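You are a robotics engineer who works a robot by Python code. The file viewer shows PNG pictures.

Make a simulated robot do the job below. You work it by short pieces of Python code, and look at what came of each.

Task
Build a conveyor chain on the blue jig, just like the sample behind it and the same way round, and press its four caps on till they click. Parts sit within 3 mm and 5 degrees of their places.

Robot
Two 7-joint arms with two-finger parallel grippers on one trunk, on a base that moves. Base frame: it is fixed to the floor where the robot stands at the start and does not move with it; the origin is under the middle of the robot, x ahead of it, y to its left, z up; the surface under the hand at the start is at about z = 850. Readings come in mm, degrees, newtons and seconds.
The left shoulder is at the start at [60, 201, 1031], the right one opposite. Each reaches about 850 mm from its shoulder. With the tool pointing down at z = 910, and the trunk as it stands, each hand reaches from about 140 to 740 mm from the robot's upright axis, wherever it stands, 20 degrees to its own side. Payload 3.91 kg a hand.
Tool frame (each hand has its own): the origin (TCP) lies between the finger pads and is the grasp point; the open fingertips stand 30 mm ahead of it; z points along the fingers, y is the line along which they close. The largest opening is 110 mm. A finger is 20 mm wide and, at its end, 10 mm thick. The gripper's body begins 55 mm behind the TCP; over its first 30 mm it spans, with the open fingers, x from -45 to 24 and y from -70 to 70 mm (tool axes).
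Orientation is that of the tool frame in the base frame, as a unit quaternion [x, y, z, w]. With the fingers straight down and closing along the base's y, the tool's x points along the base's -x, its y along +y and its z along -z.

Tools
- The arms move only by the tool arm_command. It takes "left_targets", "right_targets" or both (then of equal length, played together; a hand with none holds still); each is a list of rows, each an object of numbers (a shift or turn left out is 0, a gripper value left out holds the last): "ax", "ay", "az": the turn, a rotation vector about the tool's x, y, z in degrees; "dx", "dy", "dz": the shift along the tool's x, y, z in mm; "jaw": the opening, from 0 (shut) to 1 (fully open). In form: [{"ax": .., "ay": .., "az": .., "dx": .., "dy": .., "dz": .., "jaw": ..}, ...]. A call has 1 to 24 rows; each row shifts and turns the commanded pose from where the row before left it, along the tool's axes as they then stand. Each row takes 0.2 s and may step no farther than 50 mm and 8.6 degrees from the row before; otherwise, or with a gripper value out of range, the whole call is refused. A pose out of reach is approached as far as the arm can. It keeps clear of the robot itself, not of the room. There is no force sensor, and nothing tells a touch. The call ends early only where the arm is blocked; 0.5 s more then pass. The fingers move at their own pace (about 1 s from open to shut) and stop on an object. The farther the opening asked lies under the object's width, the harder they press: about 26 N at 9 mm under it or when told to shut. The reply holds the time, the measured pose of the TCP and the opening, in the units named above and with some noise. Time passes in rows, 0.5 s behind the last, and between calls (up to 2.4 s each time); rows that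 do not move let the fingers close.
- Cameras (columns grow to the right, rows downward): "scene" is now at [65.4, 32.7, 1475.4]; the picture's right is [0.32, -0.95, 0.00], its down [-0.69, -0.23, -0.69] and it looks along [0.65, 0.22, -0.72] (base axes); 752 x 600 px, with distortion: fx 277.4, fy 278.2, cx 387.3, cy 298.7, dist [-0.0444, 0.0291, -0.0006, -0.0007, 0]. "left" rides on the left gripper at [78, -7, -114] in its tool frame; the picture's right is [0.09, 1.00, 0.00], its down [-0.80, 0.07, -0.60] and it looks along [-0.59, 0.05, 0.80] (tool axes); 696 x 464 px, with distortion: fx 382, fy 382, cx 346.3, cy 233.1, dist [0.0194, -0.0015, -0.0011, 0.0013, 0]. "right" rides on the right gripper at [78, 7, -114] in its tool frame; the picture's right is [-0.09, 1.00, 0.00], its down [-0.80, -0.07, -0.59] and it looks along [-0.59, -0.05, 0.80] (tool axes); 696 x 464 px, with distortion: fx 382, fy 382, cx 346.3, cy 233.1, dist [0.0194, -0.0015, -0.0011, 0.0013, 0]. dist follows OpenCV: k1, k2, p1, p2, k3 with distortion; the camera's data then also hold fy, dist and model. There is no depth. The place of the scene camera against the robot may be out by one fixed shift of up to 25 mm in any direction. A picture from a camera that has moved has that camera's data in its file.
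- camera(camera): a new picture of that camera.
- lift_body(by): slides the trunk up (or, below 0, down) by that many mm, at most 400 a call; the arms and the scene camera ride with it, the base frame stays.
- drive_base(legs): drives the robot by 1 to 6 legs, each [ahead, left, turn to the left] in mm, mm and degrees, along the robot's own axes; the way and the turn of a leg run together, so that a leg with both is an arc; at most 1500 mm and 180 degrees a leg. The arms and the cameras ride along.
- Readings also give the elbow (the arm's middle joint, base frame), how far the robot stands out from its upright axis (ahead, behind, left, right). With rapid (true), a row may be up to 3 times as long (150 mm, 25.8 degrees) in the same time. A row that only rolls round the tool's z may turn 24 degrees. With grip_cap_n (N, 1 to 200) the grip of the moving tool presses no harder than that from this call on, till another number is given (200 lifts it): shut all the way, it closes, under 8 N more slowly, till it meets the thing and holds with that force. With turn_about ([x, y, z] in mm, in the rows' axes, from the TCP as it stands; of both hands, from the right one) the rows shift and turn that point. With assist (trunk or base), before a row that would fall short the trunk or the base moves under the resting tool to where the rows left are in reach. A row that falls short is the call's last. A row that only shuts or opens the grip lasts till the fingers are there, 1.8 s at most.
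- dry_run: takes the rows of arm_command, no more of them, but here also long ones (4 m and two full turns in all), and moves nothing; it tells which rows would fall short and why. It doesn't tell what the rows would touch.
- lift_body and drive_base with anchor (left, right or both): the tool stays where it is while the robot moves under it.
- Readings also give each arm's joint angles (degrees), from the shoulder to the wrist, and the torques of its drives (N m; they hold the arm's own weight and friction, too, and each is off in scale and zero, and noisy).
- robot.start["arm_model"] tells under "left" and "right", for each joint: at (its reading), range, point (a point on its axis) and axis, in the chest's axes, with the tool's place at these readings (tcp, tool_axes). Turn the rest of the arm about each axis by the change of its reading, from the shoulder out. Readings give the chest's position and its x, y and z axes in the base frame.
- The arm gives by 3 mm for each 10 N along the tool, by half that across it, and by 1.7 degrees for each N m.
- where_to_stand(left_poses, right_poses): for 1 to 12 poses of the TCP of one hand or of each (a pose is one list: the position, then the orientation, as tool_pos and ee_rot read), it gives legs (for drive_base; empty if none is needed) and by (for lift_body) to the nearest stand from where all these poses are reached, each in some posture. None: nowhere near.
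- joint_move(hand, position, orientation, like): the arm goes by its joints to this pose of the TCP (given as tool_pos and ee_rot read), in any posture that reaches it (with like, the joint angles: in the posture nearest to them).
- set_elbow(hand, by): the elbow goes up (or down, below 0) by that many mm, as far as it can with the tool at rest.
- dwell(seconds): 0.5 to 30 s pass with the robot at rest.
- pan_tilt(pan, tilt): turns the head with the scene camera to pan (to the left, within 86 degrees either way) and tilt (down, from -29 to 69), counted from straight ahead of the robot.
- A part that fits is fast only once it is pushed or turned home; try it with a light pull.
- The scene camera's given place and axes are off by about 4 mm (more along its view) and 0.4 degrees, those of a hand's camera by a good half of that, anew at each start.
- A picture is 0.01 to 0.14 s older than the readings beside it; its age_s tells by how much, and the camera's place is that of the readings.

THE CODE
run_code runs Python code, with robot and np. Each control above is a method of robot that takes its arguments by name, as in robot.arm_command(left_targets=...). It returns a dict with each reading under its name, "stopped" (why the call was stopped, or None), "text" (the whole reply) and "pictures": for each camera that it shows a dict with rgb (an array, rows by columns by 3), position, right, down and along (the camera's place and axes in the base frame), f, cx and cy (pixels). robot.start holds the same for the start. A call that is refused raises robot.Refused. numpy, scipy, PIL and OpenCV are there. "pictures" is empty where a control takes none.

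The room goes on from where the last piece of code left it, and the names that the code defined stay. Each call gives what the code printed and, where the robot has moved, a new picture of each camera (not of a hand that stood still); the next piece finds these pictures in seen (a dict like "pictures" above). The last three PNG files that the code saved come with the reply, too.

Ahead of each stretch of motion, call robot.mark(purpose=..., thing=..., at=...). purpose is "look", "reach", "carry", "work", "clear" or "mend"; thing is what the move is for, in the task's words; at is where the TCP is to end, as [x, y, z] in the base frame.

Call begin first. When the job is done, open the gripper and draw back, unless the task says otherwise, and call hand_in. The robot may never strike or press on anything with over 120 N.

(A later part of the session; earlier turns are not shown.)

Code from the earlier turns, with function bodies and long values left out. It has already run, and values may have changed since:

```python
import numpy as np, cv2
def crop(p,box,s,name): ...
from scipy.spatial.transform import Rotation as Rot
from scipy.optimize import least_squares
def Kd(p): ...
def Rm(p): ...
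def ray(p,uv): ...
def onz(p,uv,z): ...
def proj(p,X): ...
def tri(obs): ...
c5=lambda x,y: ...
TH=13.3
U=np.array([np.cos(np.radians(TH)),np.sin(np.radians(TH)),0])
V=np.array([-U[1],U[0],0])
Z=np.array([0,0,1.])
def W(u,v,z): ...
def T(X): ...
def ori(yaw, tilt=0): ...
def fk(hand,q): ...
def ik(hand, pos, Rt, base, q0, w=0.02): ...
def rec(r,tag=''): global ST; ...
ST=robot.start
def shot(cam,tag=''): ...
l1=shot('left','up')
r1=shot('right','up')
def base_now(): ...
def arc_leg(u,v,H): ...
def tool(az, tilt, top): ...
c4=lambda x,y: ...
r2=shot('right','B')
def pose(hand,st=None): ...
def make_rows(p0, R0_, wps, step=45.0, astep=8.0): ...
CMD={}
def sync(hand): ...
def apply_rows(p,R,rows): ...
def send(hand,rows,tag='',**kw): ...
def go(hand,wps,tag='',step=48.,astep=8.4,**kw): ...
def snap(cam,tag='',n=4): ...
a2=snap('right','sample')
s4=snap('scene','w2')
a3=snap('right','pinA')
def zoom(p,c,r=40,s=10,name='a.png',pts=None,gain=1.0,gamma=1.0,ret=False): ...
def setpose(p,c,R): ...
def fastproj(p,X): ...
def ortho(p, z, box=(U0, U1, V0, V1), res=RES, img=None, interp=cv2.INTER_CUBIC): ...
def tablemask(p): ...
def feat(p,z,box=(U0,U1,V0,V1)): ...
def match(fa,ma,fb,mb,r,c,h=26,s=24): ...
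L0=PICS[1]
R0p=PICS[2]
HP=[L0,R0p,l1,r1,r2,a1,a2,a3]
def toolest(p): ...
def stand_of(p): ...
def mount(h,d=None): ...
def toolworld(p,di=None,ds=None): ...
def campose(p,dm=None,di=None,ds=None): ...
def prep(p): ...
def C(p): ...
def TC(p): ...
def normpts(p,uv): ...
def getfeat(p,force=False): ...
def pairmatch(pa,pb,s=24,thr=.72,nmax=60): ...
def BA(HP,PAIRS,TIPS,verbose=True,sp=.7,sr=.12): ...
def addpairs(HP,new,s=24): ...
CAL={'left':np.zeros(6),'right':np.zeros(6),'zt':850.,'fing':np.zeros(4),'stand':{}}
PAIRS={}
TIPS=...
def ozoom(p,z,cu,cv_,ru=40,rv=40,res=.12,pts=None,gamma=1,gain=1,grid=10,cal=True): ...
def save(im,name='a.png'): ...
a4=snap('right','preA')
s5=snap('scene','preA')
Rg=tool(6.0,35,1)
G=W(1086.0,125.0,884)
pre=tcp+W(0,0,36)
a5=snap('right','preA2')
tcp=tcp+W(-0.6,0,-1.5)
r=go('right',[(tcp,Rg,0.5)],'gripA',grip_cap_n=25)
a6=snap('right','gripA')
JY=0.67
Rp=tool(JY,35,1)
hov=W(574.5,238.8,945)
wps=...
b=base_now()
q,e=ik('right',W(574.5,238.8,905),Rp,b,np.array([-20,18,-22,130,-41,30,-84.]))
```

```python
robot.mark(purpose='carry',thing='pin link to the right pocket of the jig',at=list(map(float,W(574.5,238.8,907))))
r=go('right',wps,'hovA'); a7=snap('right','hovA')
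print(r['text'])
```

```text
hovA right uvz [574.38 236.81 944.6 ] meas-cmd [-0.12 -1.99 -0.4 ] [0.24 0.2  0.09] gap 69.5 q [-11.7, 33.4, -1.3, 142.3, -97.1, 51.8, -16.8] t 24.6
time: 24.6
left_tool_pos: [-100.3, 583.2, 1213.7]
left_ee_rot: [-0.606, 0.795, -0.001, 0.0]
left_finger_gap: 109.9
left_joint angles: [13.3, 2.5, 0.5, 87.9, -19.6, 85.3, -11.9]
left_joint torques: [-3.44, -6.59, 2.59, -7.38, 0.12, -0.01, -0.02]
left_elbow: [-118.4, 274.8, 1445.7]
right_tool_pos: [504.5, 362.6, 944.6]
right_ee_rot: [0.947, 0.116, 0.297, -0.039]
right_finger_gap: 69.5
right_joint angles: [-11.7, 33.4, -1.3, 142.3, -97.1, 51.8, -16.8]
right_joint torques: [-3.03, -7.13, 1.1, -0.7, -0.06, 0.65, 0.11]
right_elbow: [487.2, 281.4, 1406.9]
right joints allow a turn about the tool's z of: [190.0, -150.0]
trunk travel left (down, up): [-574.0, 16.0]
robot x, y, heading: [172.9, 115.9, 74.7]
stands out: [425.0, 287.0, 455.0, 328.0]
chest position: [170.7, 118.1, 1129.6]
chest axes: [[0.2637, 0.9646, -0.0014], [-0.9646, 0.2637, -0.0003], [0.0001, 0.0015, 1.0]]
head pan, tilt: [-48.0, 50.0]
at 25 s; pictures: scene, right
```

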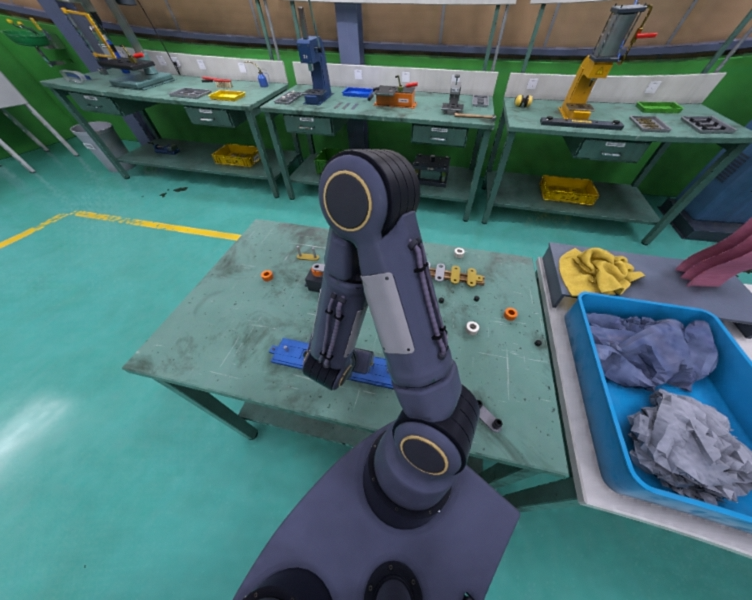

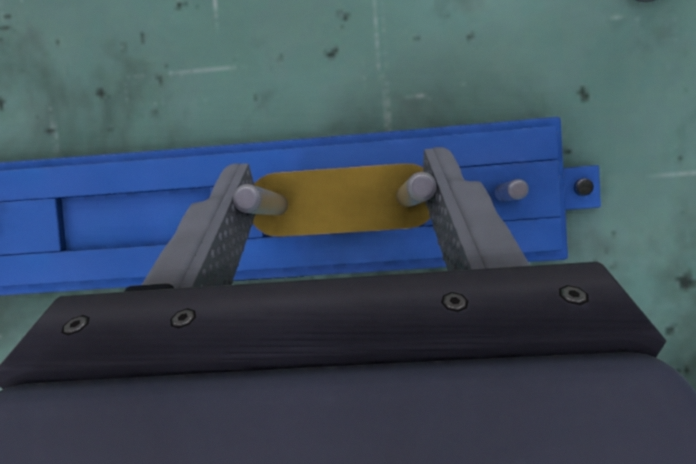

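```python
from scipy.ndimage import map_coordinates, gaussian_filter1d
lib3=r'''
def circ(cu,cv_,z,r,a0=0,a1=360,n=36):
    a=np.radians(np.linspace(a0,a1,n,endpoint=False)+(a1-a0)/n/2); N=np.c_[np.cos(a),np.sin(a),0*a]
    return np.array([cu,cv_,z])+r*N,N
def seg(p,q,z,n=12):
    p,q=np.array(p,float),np.array(q,float); t=np.linspace(0,1,n)[:,None]; d=(q-p)/np.linalg.norm(q-p)
    return np.c_[p+t*(q-p),np.full(n,z)],np.tile([d[1],-d[0],0],(n,1))
def cat(*L): return np.vstack([a for a,b in L]),np.vstack([b for a,b in L])
def stadium(z,r,h=30): # long axis along local v
    return cat(seg((r,-h),(r,h),z,20),seg((-r,h),(-r,-h),z,20),circ(0,h,z,r,0,180,16),circ(0,-h,z,r,180,360,16))
def place(PN,cu,cv_,yaw,dz=0):
    R=Rot.from_euler('z',yaw,degrees=True).as_matrix(); return PN[0]@R.T+[cu,cv_,dz],PN[1]@R.T
def Wm(X): X=np.asarray(X,float); return X[...,:1]*U+X[...,1:2]*V+X[...,2:]*Z
def fingermask(p,grow=3):
    h=p['cam']; g=p['st'][h+'_finger_gap']/2+CAL['fing'][0]; tc=TC(p); m=np.zeros(p['rgb'].shape[:2],np.uint8)
    for sy in(-1,1):
        for (z0,z1,th,w) in((-10,30,10,9.7),(-58,-2,17,10.3)):
            X=np.array([[x,sy*y,z] for x in(-w,w) for y in(g,g+th) for z in(z0,z1)],float)
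            cv2.fillConvexPoly(m,cv2.convexHull(np.round(proj(tc,X)).astype(np.int32)),1)
    poly={'right':[(0,368),(55,294),(600,261),(667,342),(696,370),(696,464),(0,464)],'left':[(0,325),(65,262),(622,299),(696,392),(696,464),(0,464)]}[h]
    cv2.fillPoly(m,[np.array(poly,np.int32)],1)
    return cv2.dilate(m,np.ones((2*grow+1,2*grow+1),np.uint8))
def findedges(p,c,PN,w,score,mask):
    X=Wm(PN[0]);N=Wm(PN[1]); a=proj(c,X); tg=proj(c,X+.1*np.cross(Z,N))-a; n=np.c_[tg[:,1],-tg[:,0]]; n/=np.linalg.norm(n,axis=1,keepdims=True)
    n*=np.sign(((proj(c,X+.1*N)-a)*n).sum(1))[:,None]
    s=np.arange(-w-2,w+2.01,.25); Q=a[:,None]+s[None,:,None]*n[:,None]; tt=np.c_[n[:,1],-n[:,0]]
    img=p['rgb'].astype(float); prof=0
    for o in(-1,0,1):
        QQ=Q+o*tt[:,None]; prof=prof+np.stack([map_coordinates(img[...,k],[QQ[...,1],QQ[...,0]],order=1,mode='nearest') for k in range(3)],-1)/3
    g=gaussian_filter1d(prof,2.5,axis=1,order=1)*4   # outward gradient
    if score is None: e=np.linalg.norm(g,axis=2)
    else:
        sc=np.array(score,float); sc=np.broadcast_to(sc,(len(a),3)); e=np.einsum('ijk,ik->ij',g,sc)
    e2=e*np.exp(-.5*(s/w/1.2)**2); e2[:,:8]=-1e9;e2[:,-8:]=-1e9; i=e2.argmax(1); k=np.arange(len(a))
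    for it in range(3):
        i=np.where(e[k,np.minimum(i+1,len(s)-2)]>e[k,i],np.minimum(i+1,len(s)-2),np.where(e[k,np.maximum(i-1,1)]>e[k,i],np.maximum(i-1,1),i))
    den=e[k,i-1]-2*e[k,i]+e[k,i+1]; d=np.where(den<-1e-9,(e[k,i-1]-e[k,i+1])/(2*np.where(den<-1e-9,den,1)),0)
    E=a+(s[i]+np.clip(d,-1,1)*.25)[:,None]*n
    H,Wd=img.shape[:2]; inside=(E[:,0]>3)&(E[:,0]<Wd-4)&(E[:,1]>3)&(E[:,1]<H-4)
    ok=inside&(e[k,i]>1.5)&(np.abs(s[i])<w)
    if mask is not None:
        for B in (a,E): ok&=mask[np.clip(np.round(B[:,1]).astype(int),0,H-1),np.clip(np.round(B[:,0]).astype(int),0,Wd-1)]==0
    return E,n,ok,e[k,i]
def efit(ps,model,x0,sig,ws=(6,3,2),score=None,usemask=True,sel=None,pr=True):
    """model(x)->(points,normals) in the bench frame; sig: prior widths (0 = fixed)"""
    ps=ps if isinstance(ps,list) else [ps]
    x0=np.array(x0,float);sig=np.array(sig,float);fr=sig>0;x=x0.copy()
    cs=[C(p) for p in ps]; ms=[fingermask(p) if usemask else None for p in ps]
    for w in ws:
        obs=[list(findedges(p,c,model(x),w,score,m)) for p,c,m in zip(ps,cs,ms)]
        if sel is not None:
            for o,c in zip(obs,cs): o[2]=o[2]&sel(model(x),T(c['position']))
        def f(y,raw=False):
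            xx=x0.copy();xx[fr]=y;X=Wm(model(xx)[0])
            e=np.concatenate([((fastproj(c,X[ok])-E[ok])*n[ok]).sum(1) for c,(E,n,ok,_) in zip(cs,obs)])
            if raw: return e
            e=e/.5; k=max(1,w/2)**2
            return np.r_[np.sign(e)*np.sqrt(k*np.log1p(e*e/k)),(y-x0[fr])/sig[fr]]
        s=least_squares(f,x[fr]); x[fr]=s.x
    e=f(s.x,True); sd=np.zeros(len(x)); sd[fr]=np.sqrt(np.diag(np.linalg.inv(s.jac.T@s.jac)))
    if pr: print('fit',x,'sd',sd,'n',len(e),'med',np.median(np.abs(e)).round(2))
    global LASTFIT; LASTFIT=[(p,proj(c,Wm(model(x)[0])),o[0][o[2]]) for p,c,o in zip(ps,cs,obs)]
    return x
def showfit(k=0,pad=12,width=900,gamma=.8,extra=None,fit=None):
    p,a,E=(fit or LASTFIT)[k]; lo,hi=a.min(0),a.max(0); r=((hi-lo)/2+pad).astype(int)
    return zoom(p,(lo+hi)/2,tuple(r),max(1,int(width/2/r.max())),pts=[a,E]+(extra or []),gamma=gamma,ret=True)
def hcat(ims,v=False):
    ax=1 if v else 0; m=max(i.shape[ax] for i in ims)
    ims=[np.pad(i,((0,0),(0,m-i.shape[1]),(0,0)) if v else ((0,m-i.shape[0]),(0,0),(0,0))) for i in ims]
    return np.vstack(ims) if v else np.hstack(ims)
'''
exec(lib3)
HP.append(a7);addpairs(HP,[a7],s=12);BA(HP,PAIRS,TIPS); print(a7['d'])
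# pegs
pegR=efit([L0,R0p,l1,r1,a7],lambda x:circ(*x),[584,148.8,884,4.5],[3,3,5,1],ws=(3,2,1.5),score=(-1,-1,0));F1=LASTFIT
pegL=efit([L0,l1,r2],lambda x:circ(*x),[580.5,448.8,884,4.5],[3,3,5,1],ws=(3,2,1.5),score=(-1,-1,0));F2=LASTFIT
save(hcat([hcat([showfit(k,width=280,fit=F1) for k in range(5)]),hcat([showfit(k,width=280,fit=F2) for k in range(3)])],True),'a.png')
save(ozoom(a7,866,583,250,45,150,.2),'b.png')
YEL=(-1,-.3,1.3)
xa=efit(a7,lambda x:place(stadium(x[3],x[4]),*x[:3]),[581,237,0.5,904,14.5],[5,5,5,0,1],score=YEL)
save(showfit(),'c.png')
xa6=efit(a6,lambda x:place(stadium(x[3],x[4]),*x[:3]),[1085.5,125,5.8,855,14.5],[5,5,5,0,1],score=YEL)
xa5=efit([a5,a6],lambda x:place(stadium(x[3],x[4],x[5]),*x[:3]),[1085.5,125,5.8,855,14.5,30],[5,5,5,5,1,0],score=YEL)
xa3=efit([a3],lambda x:place(stadium(x[3],x[4],x[5]),*x[:3]),[1141,102,7.8,855,14.5,30],[5,5,5,5,1,0],score=YEL)
```

```text
n 725 rms 0.26 tips 0.31
left [-1.98  1.35  2.41  0.12 -0.05 -0.17] [0.69 0.32 1.35 0.08 0.09 0.08]
right [-2.27  2.91  0.95 -0.12  0.03 -0.07] [0.64 0.22 1.33 0.05 0.06 0.07]
zt 849.7 1.49 fing [ 0.96 -0.11 -0.37 -0.02] [0.47 0.8  0.11 0.19]
stands [[ 0.    0.    0.  ]
 [-0.21 -0.82 -0.02]]
pose dev rms [0.33 0.44 0.43 0.04 0.03 0.02]
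[ 0.35 -0.46  0.2  -0.03 -0.06  0.  ]
fit [583.78 148.78 886.7    4.74] sd [0.06 0.05 0.11 0.04] n 180 med 0.14
fit [580.27 448.76 886.89   4.66] sd [0.29 0.18 0.53 0.06] n 108 med 0.17
fit [582.72 235.47   0.3  904.    15.02] sd [0.03 0.22 0.1  0.   0.03] n 52 med 0.09
fit [1086.2   123.11    5.8   855.     14.96] sd [0.04 0.22 0.09 0.   0.03] n 52 med 0.09
fit [1086.02  125.05    5.81  854.09   15.05   30.  ] sd [0.05 0.08 0.08 0.72 0.07 0.  ] n 119 med 0.1
fit [1140.59  101.76    8.26  852.88   15.18   30.  ] sd [0.18 0.1  0.14 0.96 0.09 0.  ] n 66 med 0.07
at 25 s; pictures: a.png, b.png, c.png
```

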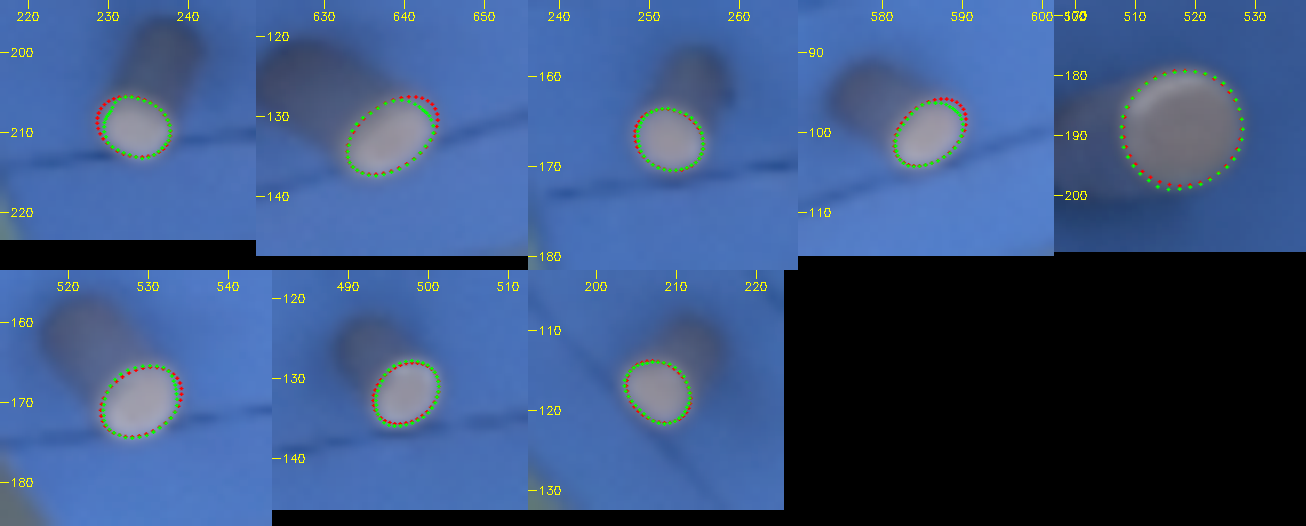

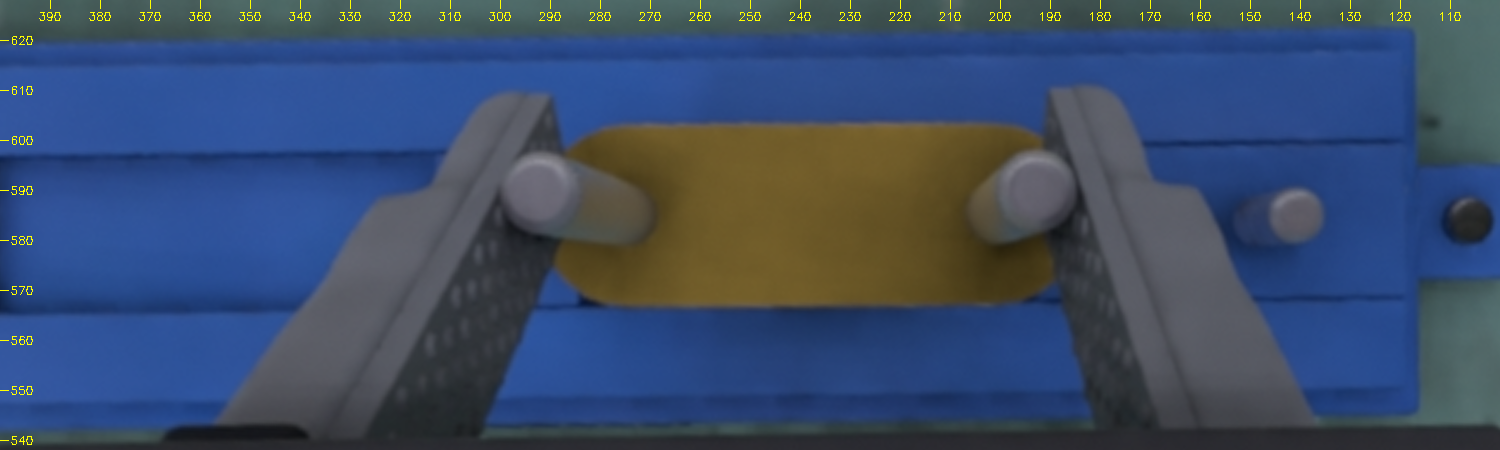

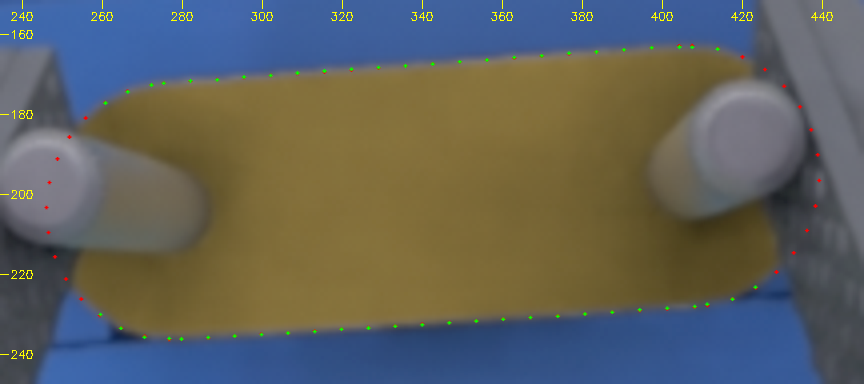

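```python
JC=(pegR[:2]+pegL[:2])/2; d=pegL[:2]-pegR[:2]; JY=float(np.degrees(np.arctan2(-d[0],d[1]))); JD=d/np.linalg.norm(d); print(JC,JY,np.linalg.norm(d))
def JP(k): return JC+JD*60*(3.5-k)   # k=1 (left) .. 6 (right)
def two(z,r,h=30,n=36): return cat(circ(0,h,z,r,n=n),circ(0,-h,z,r,n=n))
xp=efit([a6],lambda x:place(two(x[3],x[4]),*x[:3]),[1086,124,5.8,897,4.6],[3,3,3,5,.5],usemask=False,ws=(4,2,1.5));F1=LASTFIT
xp5=efit([a5],lambda x:place(two(x[3],x[4]),*x[:3]),[1086,125,5.8,897,4.6],[3,3,3,5,.5],usemask=False,ws=(4,2,1.5));F2=LASTFIT
xp7=efit([a7],lambda x:place(two(x[3],x[4]),*x[:3]),[582.7,236,.3,946,4.6],[3,3,3,5,.5],usemask=False,ws=(4,2,1.5))
save(hcat([showfit(fit=F1,width=1300),showfit(fit=F2,width=1300),showfit(width=1300)],True),'a.png')
for p in (a6,a7): print(T(toolworld(p)[0]), T(p['cmd'][0]))
```

```text
[582.02 298.77] 0.6707986452595754 300.00386370523665
fit [1086.03  123.52    6.27  899.65    4.67] sd [0.05 0.07 0.08 0.25 0.03] n 52 med 0.27
fit [1085.52  124.75    5.82  901.46    4.55] sd [0.05 0.05 0.09 0.25 0.03] n 71 med 0.18
fit [582.64 235.3    0.25 951.36   4.77] sd [0.04 0.04 0.07 0.18 0.03] n 69 med 0.34
[1077.72  122.19  895.66] [1076.84  124.1   894.79]
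[574.27 235.14 945.72] [574.5 238.8 945. ]
at 25 s; pictures: a.png
```

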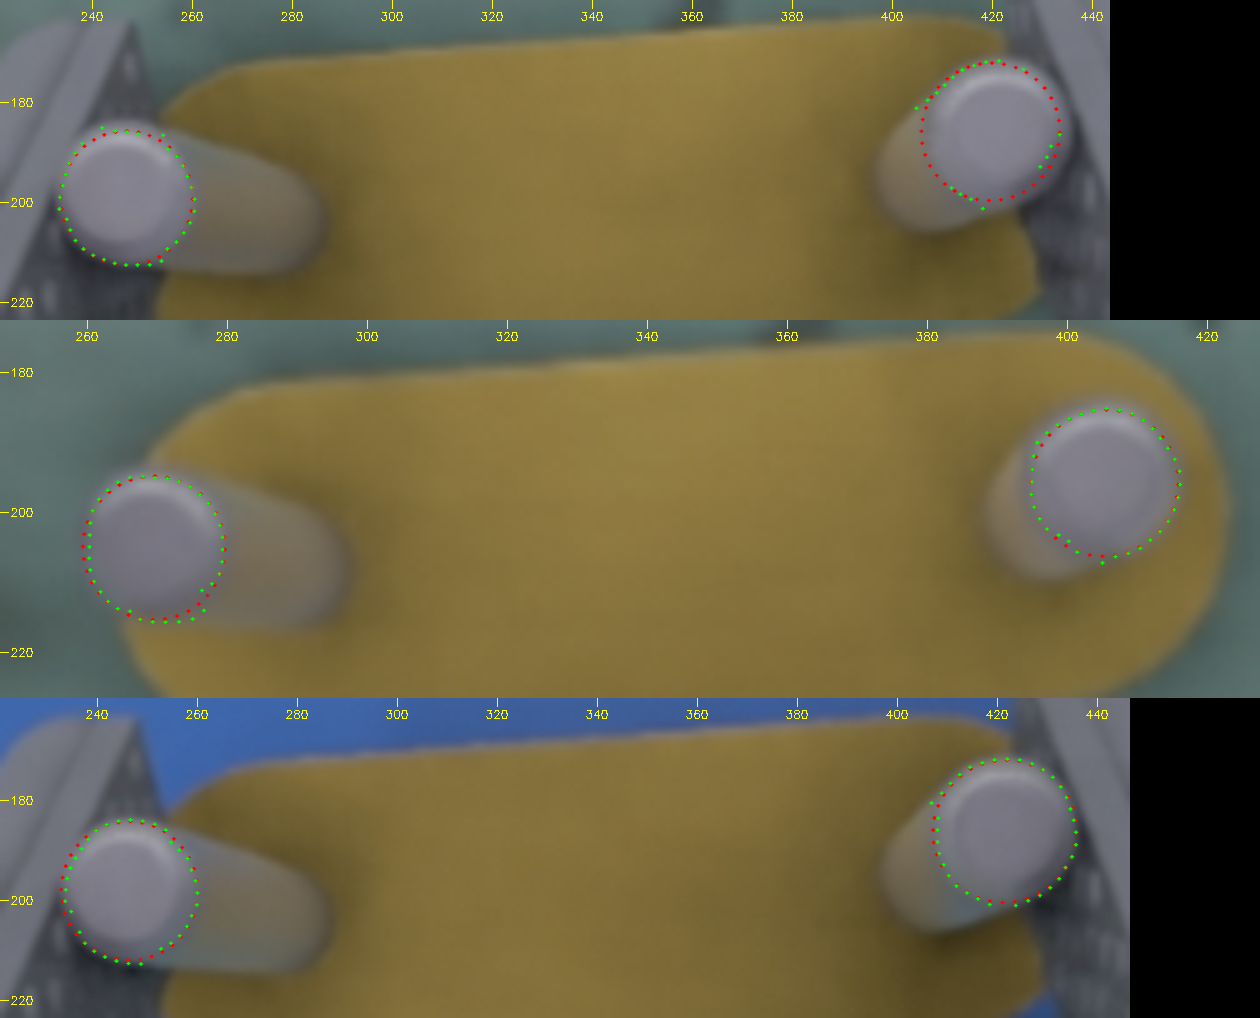

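```python
def shifted(hand,d,dyaw=0,about=None,frm=None):
    p,R=frm or CMD[hand]; Rz=Rot.from_euler('z',dyaw,degrees=True)
    if about is not None:
        o=W(about[0],about[1],0); p=Rz.apply(p-o)+o
    return p+W(*d),Rz*R
def register(p,s=10,near=8,verbose=True):
    # pose of one new picture against the stored bench map
    prep(p); getfeat(p,True)
    ov=sorted([(int((q['F'][1]&p['F'][1]).sum()),i) for i,q in enumerate(HP) if q is not p and 'F' in q],reverse=True)
    ms=[]
    for n_,i in ov[:near]:
        m=pairmatch(HP[i],p,s=s)
        PAIRS[(id(HP[i]),id(p))]=m
        if m is None: continue
        c,R=campose(HP[i]); r=m[0]@R.T; X=c+r*((CAL['zt']-c[2])/r[:,2])[:,None]; ms.append((X,m[1]))
    if not ms: print('no match'); return
    X=np.vstack([m[0] for m in ms]);n=np.vstack([m[1] for m in ms])
    def f(d,raw=False):
        c,R=campose(p,di=d); Y=(X-c)@R; e=((Y[:,:2]/Y[:,2:]-n[:,:2])*382).ravel()
        if raw: return e
        e=e/.4; return np.r_[np.sign(e)*np.sqrt(4*np.log1p(e*e/4)),d/([1.]*3+[.12]*3)]
    p['d']=least_squares(f,np.zeros(6)).x
    if verbose: print('reg',p['tag'],len(X),p['d'],'med px',np.median(abs(f(p['d'],True))).round(2),'tcp',T(toolworld(p)[0]),'-cmd',T(toolworld(p)[0]-p['cmd'][0]) if p.get('cmd') else '')
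    if not any(q is p for q in HP): HP.append(p)
tg=(JP(4)+JP(5))/2; print(tg)
p1,R1=shifted('right',(tg[0]-582.7,tg[1]-235.35,-30.5),JY-.28,(582.7,235.35))
r=go('right',[(p1,R1,None)],'lowA',step=16); a8=snap('right','lowA'); register(a8)
x8=efit(a8,lambda x:place(stadium(x[3],x[4]),*x[:3]),[*tg,JY,T(toolworld(a8)[0])[2]-41.5,15],[5,5,5,0,1],score=YEL)
xp8=efit([a8],lambda x:place(two(x[3],x[4]),*x[:3]),[*x8[:3],x8[3]+47,4.7],[3,3,3,.5,.5],usemask=False,ws=(4,2,1.5))
save(ozoom(a8,866,583,240,35,75,.1),'b.png')
```

```text
[582.73 238.77]
lowA right uvz [573.5  239.59 916.8 ] meas-cmd [-1.   -2.57  2.3 ] [0.18 0.16 0.29] gap 69.5 q [-10.1, 41.4, -2.3, 141.2, -105.0, 52.3, -8.3] t 25.5
reg lowA 73 [ 0.5   0.07 -1.05  0.08 -0.07 -0.04] med px 0.11 tcp [573.88 238.21 915.25] -cmd [-0.62 -3.96  0.75]
fit [582.38 238.55   0.71 873.75  15.16] sd [0.03 0.23 0.1  0.   0.03] n 52 med 0.1
fit [582.2  238.46   0.74 920.78   4.83] sd [0.04 0.04 0.07 0.17 0.03] n 68 med 0.29
at 26 s; pictures: scene, right, b.png
```

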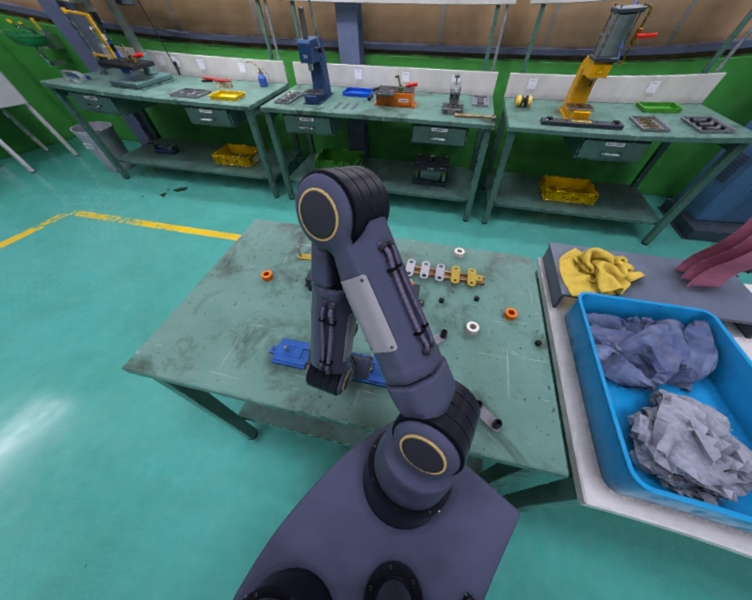

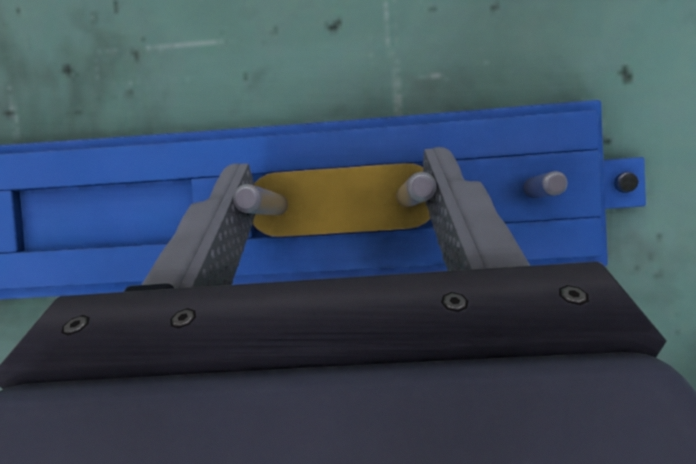

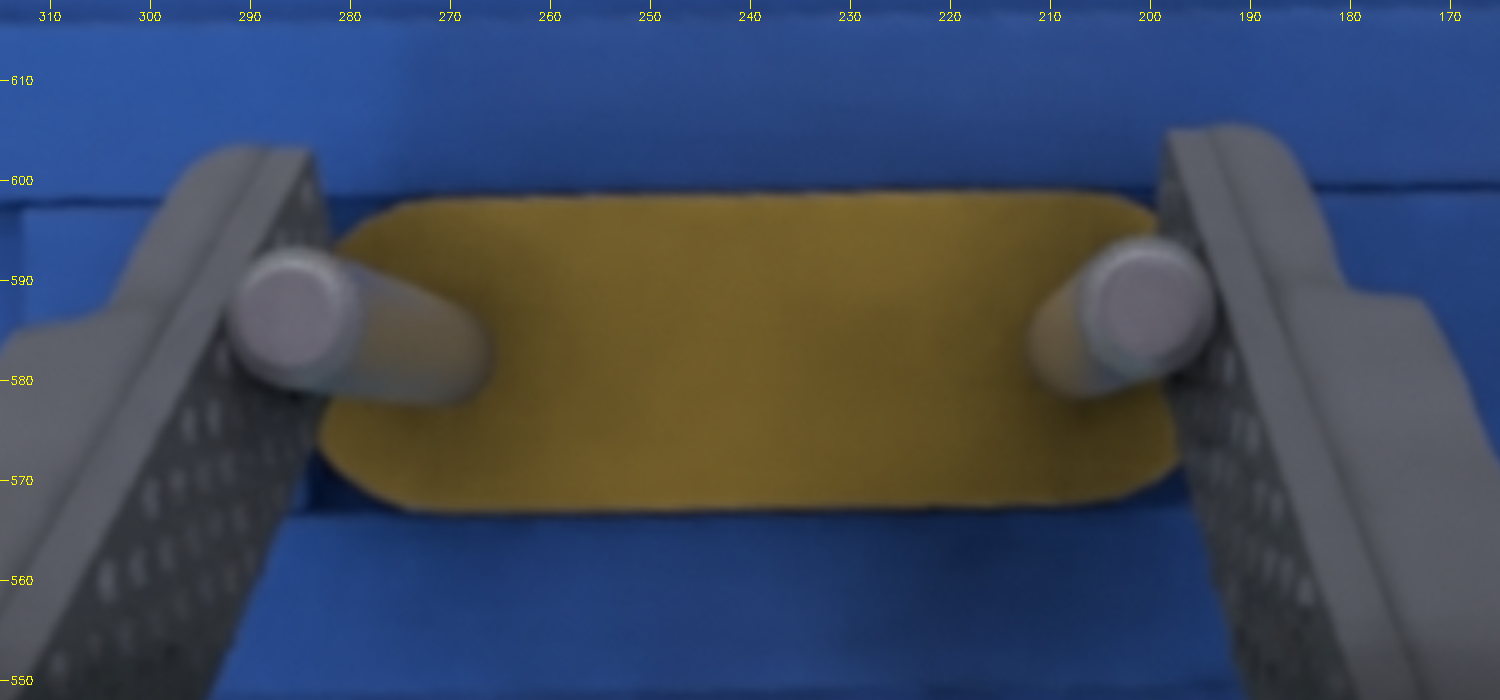

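```python
p1,R1=shifted('right',(0.4,0.25,-8.3))
r=go('right',[(p1,R1,None)],'seatA',step=4.2); a9=snap('right','seatA'); register(a9)
x9=efit(a9,lambda x:place(stadium(x[3],x[4]),*x[:3]),[*tg,JY,T(toolworld(a9)[0])[2]-41.5,15],[5,5,5,0,1],score=YEL)
xp9=efit([a9],lambda x:place(two(x[3],x[4]),*x[:3]),[*x9[:3],x9[3]+47,4.7],[3,3,3,3,.5],usemask=False,ws=(4,2,1.5))
save(ozoom(a9,866,583,240,35,75,.1),'b.png')
```

```text
seatA right uvz [575.09 240.24 906.8 ] meas-cmd [ 0.19 -2.17  0.6 ] [0.12 0.05 0.14] gap 69.5 q [-9.6, 43.6, -2.5, 140.6, -106.8, 52.6, -6.4] t 26.3
reg seatA 74 [-0.23  0.09 -0.03  0.09 -0.05  0.01] med px 0.11 tcp [574.3  238.97 907.13] -cmd [-0.6  -3.45  0.93]
fit [582.89 238.86   0.74 865.63  15.32] sd [0.04 0.25 0.1  0.   0.04] n 52 med 0.11
fit [582.61 239.22   0.7  912.54   4.84] sd [0.04 0.04 0.07 0.18 0.03] n 70 med 0.31
at 26 s; pictures: scene, right, b.png
```

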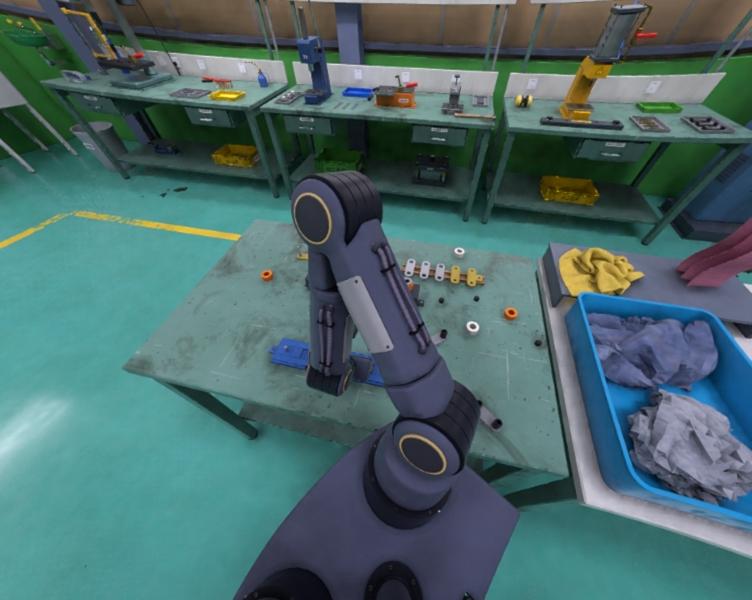

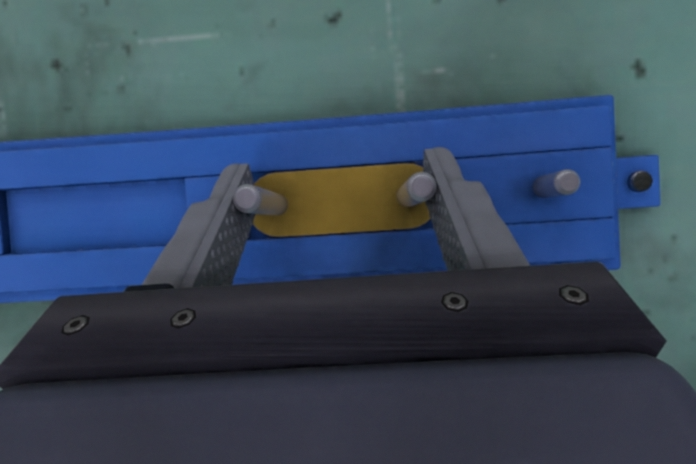

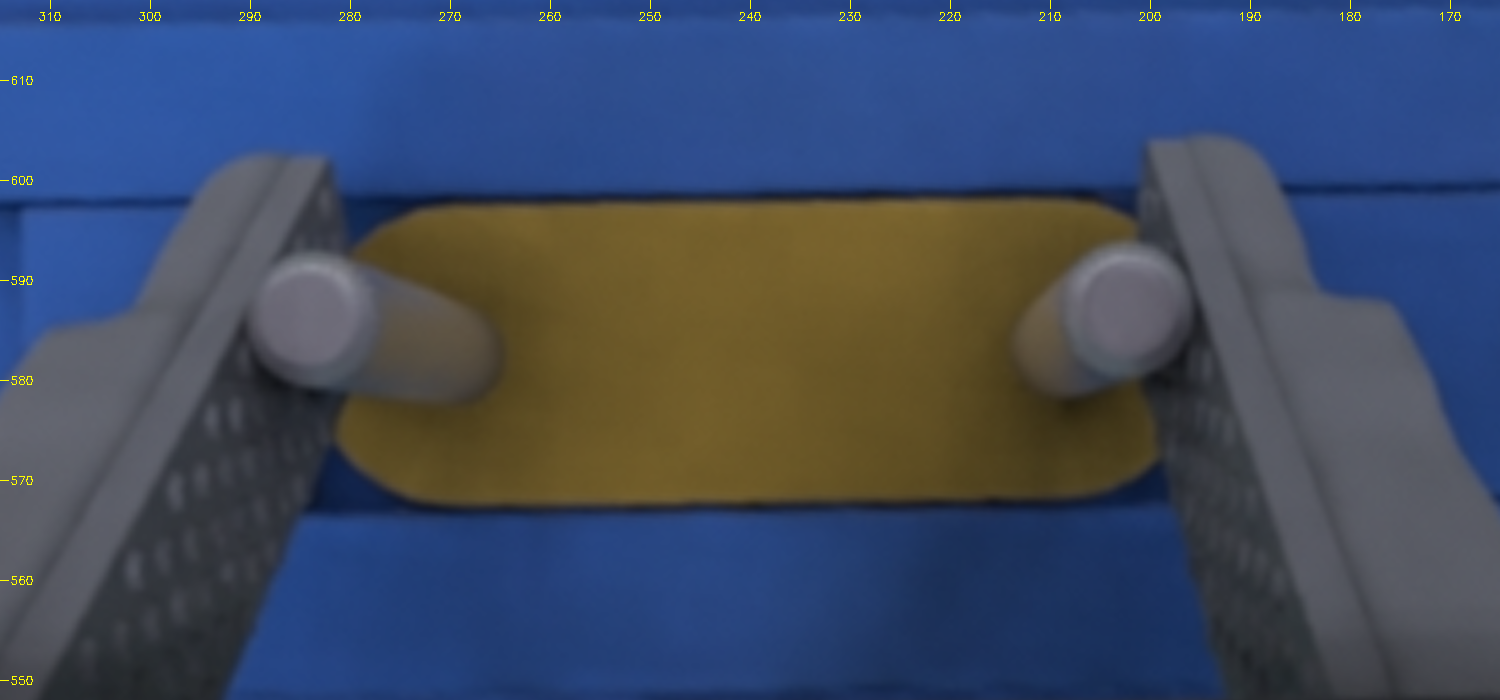

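```python
robot.mark(purpose='clear',thing='pin link in the right pocket',at=list(map(float,W(590,245,1000))))
p0,R0_=CMD['right']
r=go('right',[(p0,R0_,0.84),(p0+W(0,0,45),R0_,0.84,25),(p0+W(10,0,95),R0_,0.84)],'relA'); a10=snap('right','relA'); register(a10)
xA=efit(a10,lambda x:place(stadium(x[3],x[4]),*x[:3]),[*tg,JY,866,15],[5,5,5,3,1],score=YEL)
xAp=efit([a10],lambda x:place(two(x[3],x[4]),*x[:3]),[*xA[:3],913,4.7],[3,3,3,3,.5],usemask=False,ws=(3,2,1.5))
c4=lambda x,y:(200+(x+.5)/4-.5,200+(y+.5)/4-.5)
print('B scene',T(onz(s4,[c4(402,225),c4(461,229)],855)),'a2',T(onz(C(a2),[(1,82),(18,82)],855)))
print('pegL scene',T(onz(s4,c4(344,594),887)),'or2',T(onz(s4,c4(267,295),874)),'or1',T(onz(s5,(343.5,241),874)),'w1',T(onz(s5,(366,236.5),874)))
w2=efit([a3,a4,a5,a6],lambda x:cat(circ(x[0],x[1],x[2],x[3]),circ(x[0],x[1],x[2],x[4])),[*T(onz(C(a5),(610,124),876))[:2],876,18,10],[4,4,6,2,2],ws=(8,4,2))
save(hcat([showfit(k,width=350) for k in range(4)]),'a.png')
```

```text
relA right uvz [ 582.98  241.46 1000.  ] meas-cmd [-1.92 -0.96 -1.2 ] [0.07 0.15 0.25] gap 92.4 q [-13.6, 19.7, 0.0, 140.4, -82.3, 53.1, -37.1] t 28.2
reg relA 189 [ 0.28 -0.41  0.1   0.05 -0.02  0.01] med px 0.07 tcp [ 582.89  239.79 1001.29] -cmd [-2.02 -2.62  0.09]
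fit [582.7  239.46   0.56 864.95  15.35] sd [0.05 0.11 0.13 1.06 0.1 ] n 72 med 0.09
fit [582.4  239.42   0.43 914.94   4.74] sd [0.06 0.06 0.12 0.48 0.05] n 69 med 0.22
B scene [[981.79 585.75 855.  ]
 [989.53 527.7  855.  ]] a2 [[984.36 529.54 855.  ]
 [982.28 514.94 855.  ]]
pegL scene [583.61 437.43 887.  ] or2 [849.26 649.82 874.  ] or1 [1083.83  441.6   874.  ] w1 [1131.73  362.98  874.  ]
fit [1129.85   -6.96  870.49   19.04   10.3 ] sd [0.05 0.11 0.19 0.03 0.02] n 196 med 0.07
at 28 s; pictures: scene, right, a.png
```

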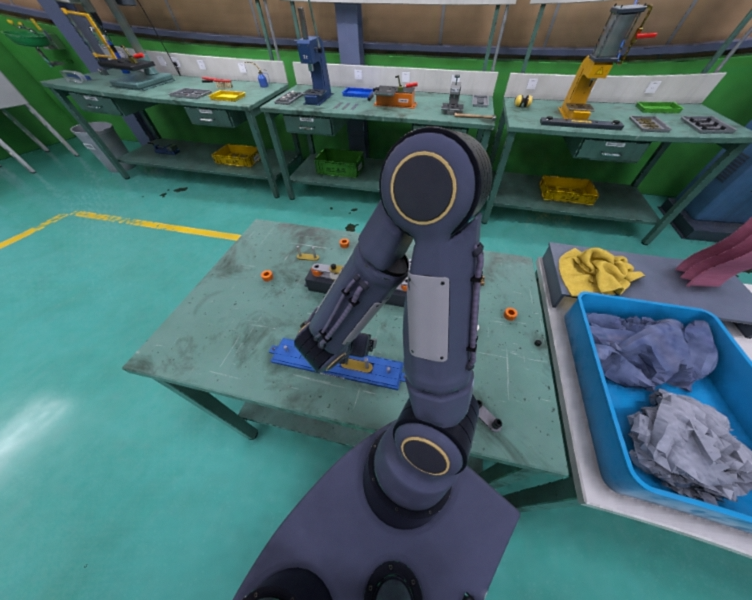

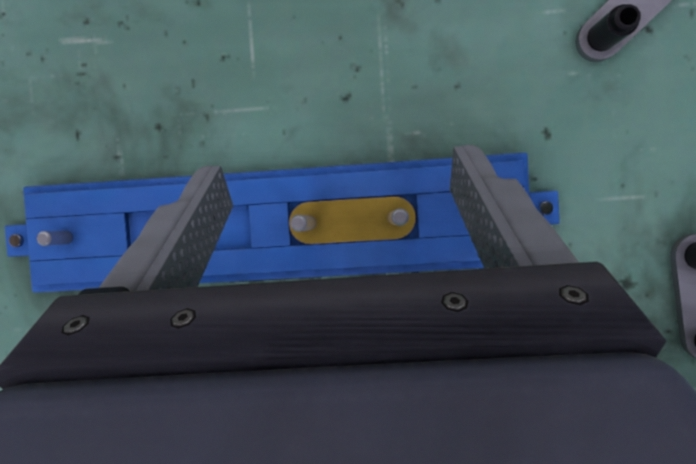

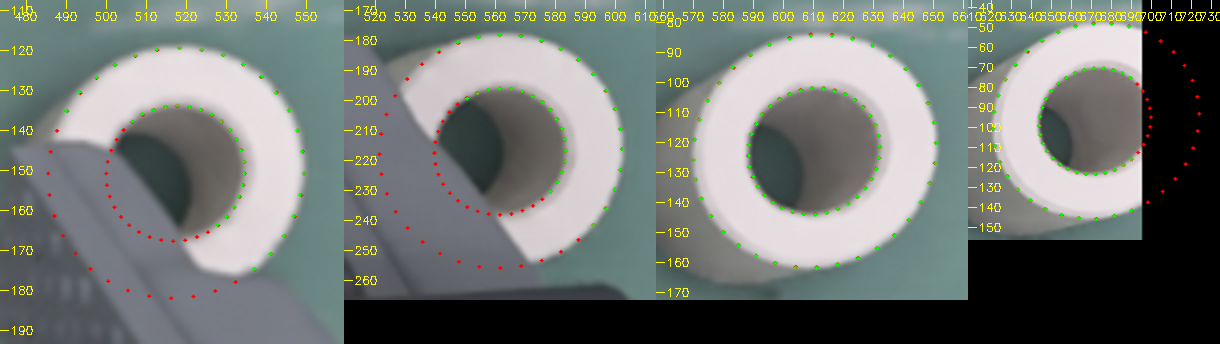

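```python
robot.mark(purpose='reach',thing='second pin link',at=list(map(float,W(973,559,897))))
leg=arc_leg(194,206,base_now()[2]-TH);print(leg)
r=rec(robot.drive_base(legs=[leg]));print(T([*base_now()[:2],0]),base_now(),r['stopped'])
sync('right');sync('left')
b1_=snap('right','C0'); register(b1_); CMD['right']=toolworld(b1_)
Rg=tool(7.5,28,1)
wps=[(W(700,450,1030),Rg,0.84),(W(860,535,1020),Rg,0.84),(W(962,558,945),Rg,0.84,35)]
print(robot.dry_run(right_targets=make_rows(*CMD['right'],wps+[(W(973,559,897),Rg,None)],step=300))['text'])
xs=efit(a2,lambda x:place(two(x[3],x[4]),*x[:3]),[*T(onz(C(a2),(354,189),965))[:2],0.7,965,9],[5,5,3,10,1],ws=(5,3,2));F1=LASTFIT
xe=efit(a2,lambda x:cat(circ(x[0],x[1],x[2],15,0,180),seg((x[0]+15,x[1]),(x[0]+15,x[1]-25),x[2]),seg((x[0]-15,x[1]-25),(x[0]-15,x[1]),x[2])),[*T(onz(C(a2),(35,237),945))[:2],945],[5,5,10],ws=(5,3,2))
save(hcat([showfit(fit=F1,width=700),showfit(width=500)]))
```

```text
[116.31485824036993, 64.47091666310331, 0.0]
[187.74 203.47   0.  ] (135.9, 241.2, 74.8, 1128.5) None
reg C0 240 [ 0.57 -1.87 -0.13  0.03  0.07  0.04] med px 0.06 tcp [ 581.64  372.49 1000.62] -cmd [-0.42 -1.54 -0.68]
every row is in reach
fit [852.64 241.54   0.6  962.43   8.97] sd [0.05 0.05 0.1  0.4  0.04] n 72 med 0.14
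fit [850.42 450.4  948.65] sd [0.06 1.01 1.02] n 58 med 0.16
at 30 s; pictures: scene, right, left, a.png
```

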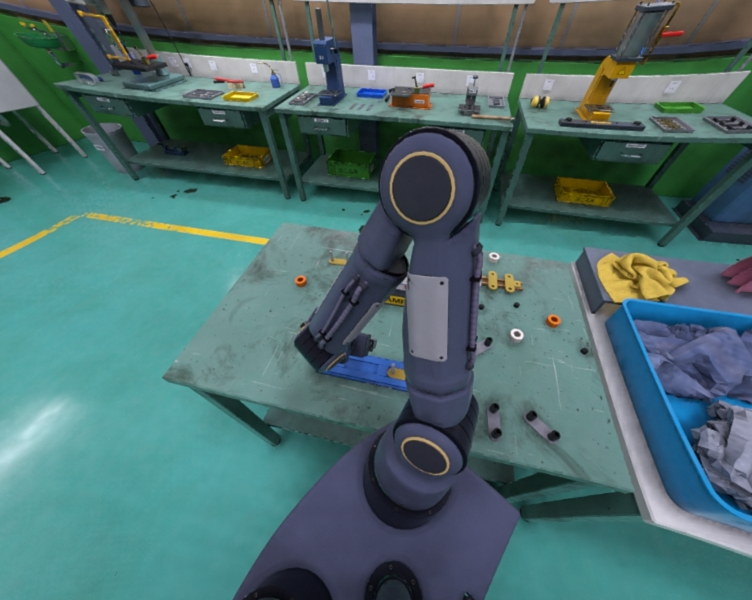

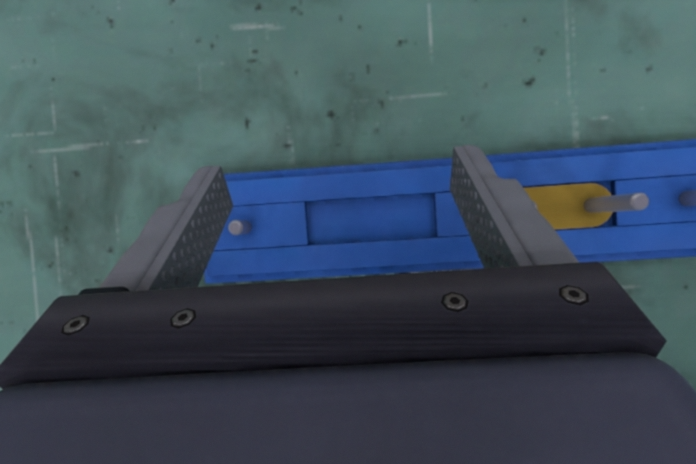

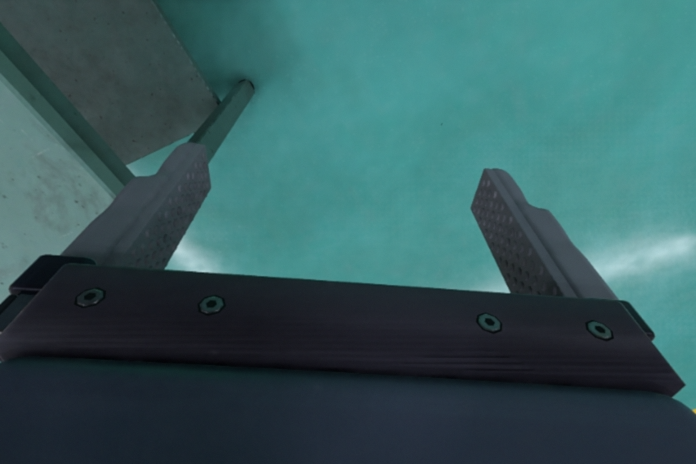

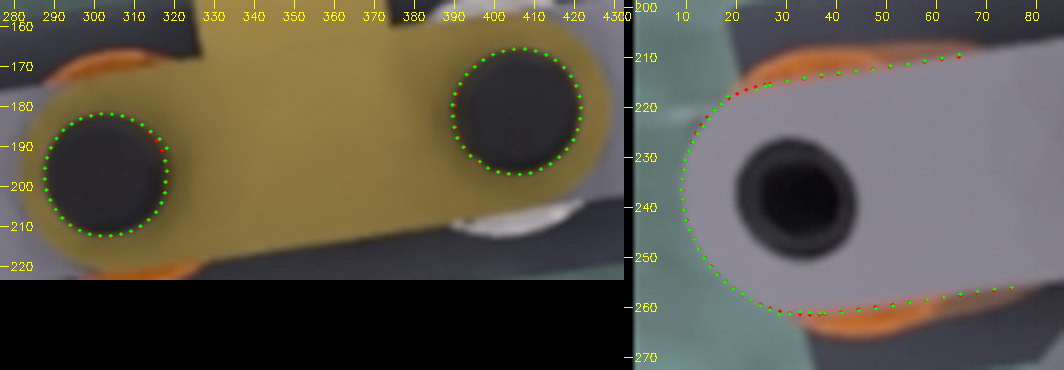

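```python
print(T(ST['chest position']))
r=go('right',wps,'preB'); b2_=snap('right','preB'); register(b2_)
xb=efit(b2_,lambda x:place(stadium(x[3],x[4]),*x[:3]),[980,560,7.5,854,15],[10,10,10,3,.3],ws=(14,8,4,2),score=YEL)
save(showfit())
```

```text
[ 190.34  208.81 1128.5 ]
preB right uvz [962.05 558.36 947.4 ] meas-cmd [0.05 0.36 2.4 ] [-0.18 -0.02 -0.08] gap 92.4 q [22.7, 62.4, 4.9, 42.3, -48.2, 50.2, -127.1] t 33.4
reg preB 3 [-0.07 -0.9  -0.75 -0.05 -0.05  0.06] med px 0.2 tcp [962.93 557.86 946.05] -cmd [ 0.93 -0.14  1.05]
fit [981.92 562.63   5.17 853.71  15.04] sd [0.04 0.09 0.1  0.8  0.08] n 69 med 0.06
at 33 s; pictures: scene, right, a.png
```

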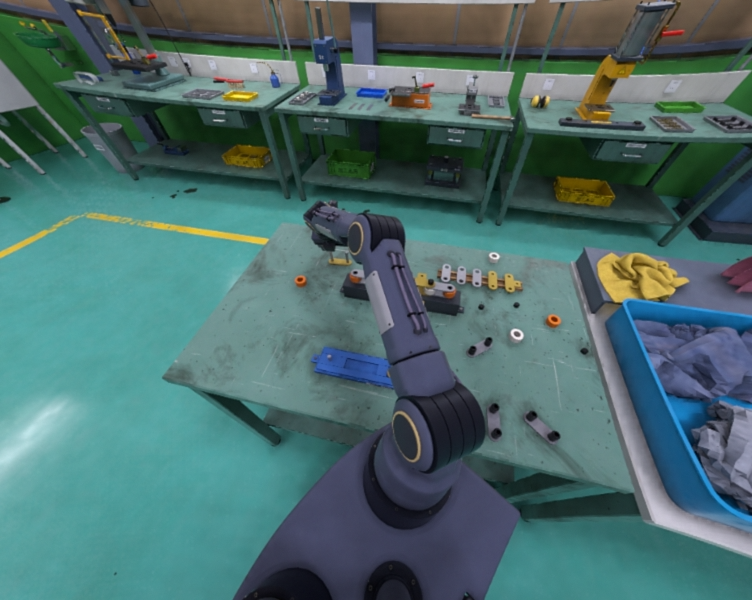

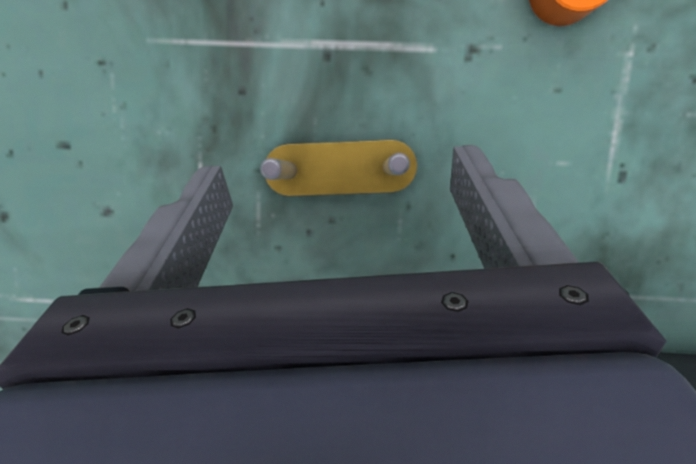

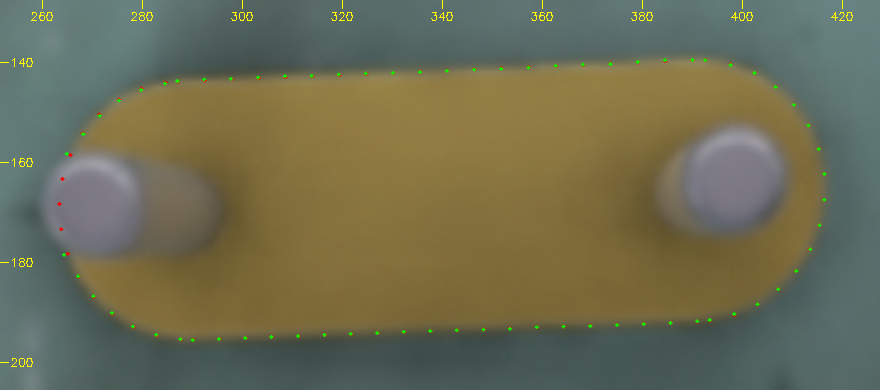

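```python
def cmd_for(pic,pt,Rt):
    pa,Ra=toolworld(pic); pc,Rc=pic['cmd']
    return pt+(pc-pa),(Rc*Ra.inv())*Rt
Rg=tool(xb[2],28,1); tcp=W(xb[0],xb[1],882.5)-Rg.apply([0,0,15])
p1,R1=cmd_for(b2_,tcp,Rg)
r=go('right',[(p1+W(-2,0,22),R1,.84,32),(p1,R1,.84,12)],'downB'); b3_=snap('right','downB'); register(b3_)
x=efit(b3_,lambda x:place(stadium(x[3],x[4]),*x[:3]),xb,[10,10,10,3,.3],ws=(8,4,2),score=YEL)
if np.linalg.norm(x[:2]-xb[:2])<1.5:
    r=go('right',[(p1,R1,0.5)],'gripB'); b4_=snap('right','gripB'); register(b4_)
    xb4=efit(b4_,lambda x:place(stadium(x[3],x[4]),*x[:3]),x,[10,10,10,0,.3],ws=(8,4,2),score=YEL)
```

```text
downB right uvz [974.82 561.09 894.8 ] meas-cmd [ 0.85 -1.04  0.1 ] [-0.25 -0.05  0.1 ] gap 92.4 q [23.8, 70.5, 4.1, 34.4, -48.0, 49.4, -126.6] t 34.3
reg downB 31 [ 0.37 -0.79 -0.03 -0.09  0.02  0.11] med px 0.14 tcp [974.64 560.37 894.88] -cmd [ 0.66 -1.76  0.19]
fit [981.97 562.5    5.21 853.95  15.04] sd [0.04 0.07 0.08 0.51 0.07] n 68 med 0.08
gripB right uvz [974.55 561.67 894.8 ] meas-cmd [ 0.58 -0.46  0.1 ] [0.03 0.11 0.3 ] gap 69.6 q [24.0, 70.4, 4.4, 34.6, -47.8, 49.1, -126.6] t 35.1
reg gripB 54 [ 0.5  -0.93 -0.45 -0.    0.1   0.06] med px 0.1 tcp [974.44 560.94 895.01] -cmd [ 0.47 -1.19  0.31]
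fit [982.02 561.7    5.23 853.95  15.05] sd [0.04 0.2  0.09 0.   0.03] n 52 med 0.08
at 35 s; pictures: scene, right
```

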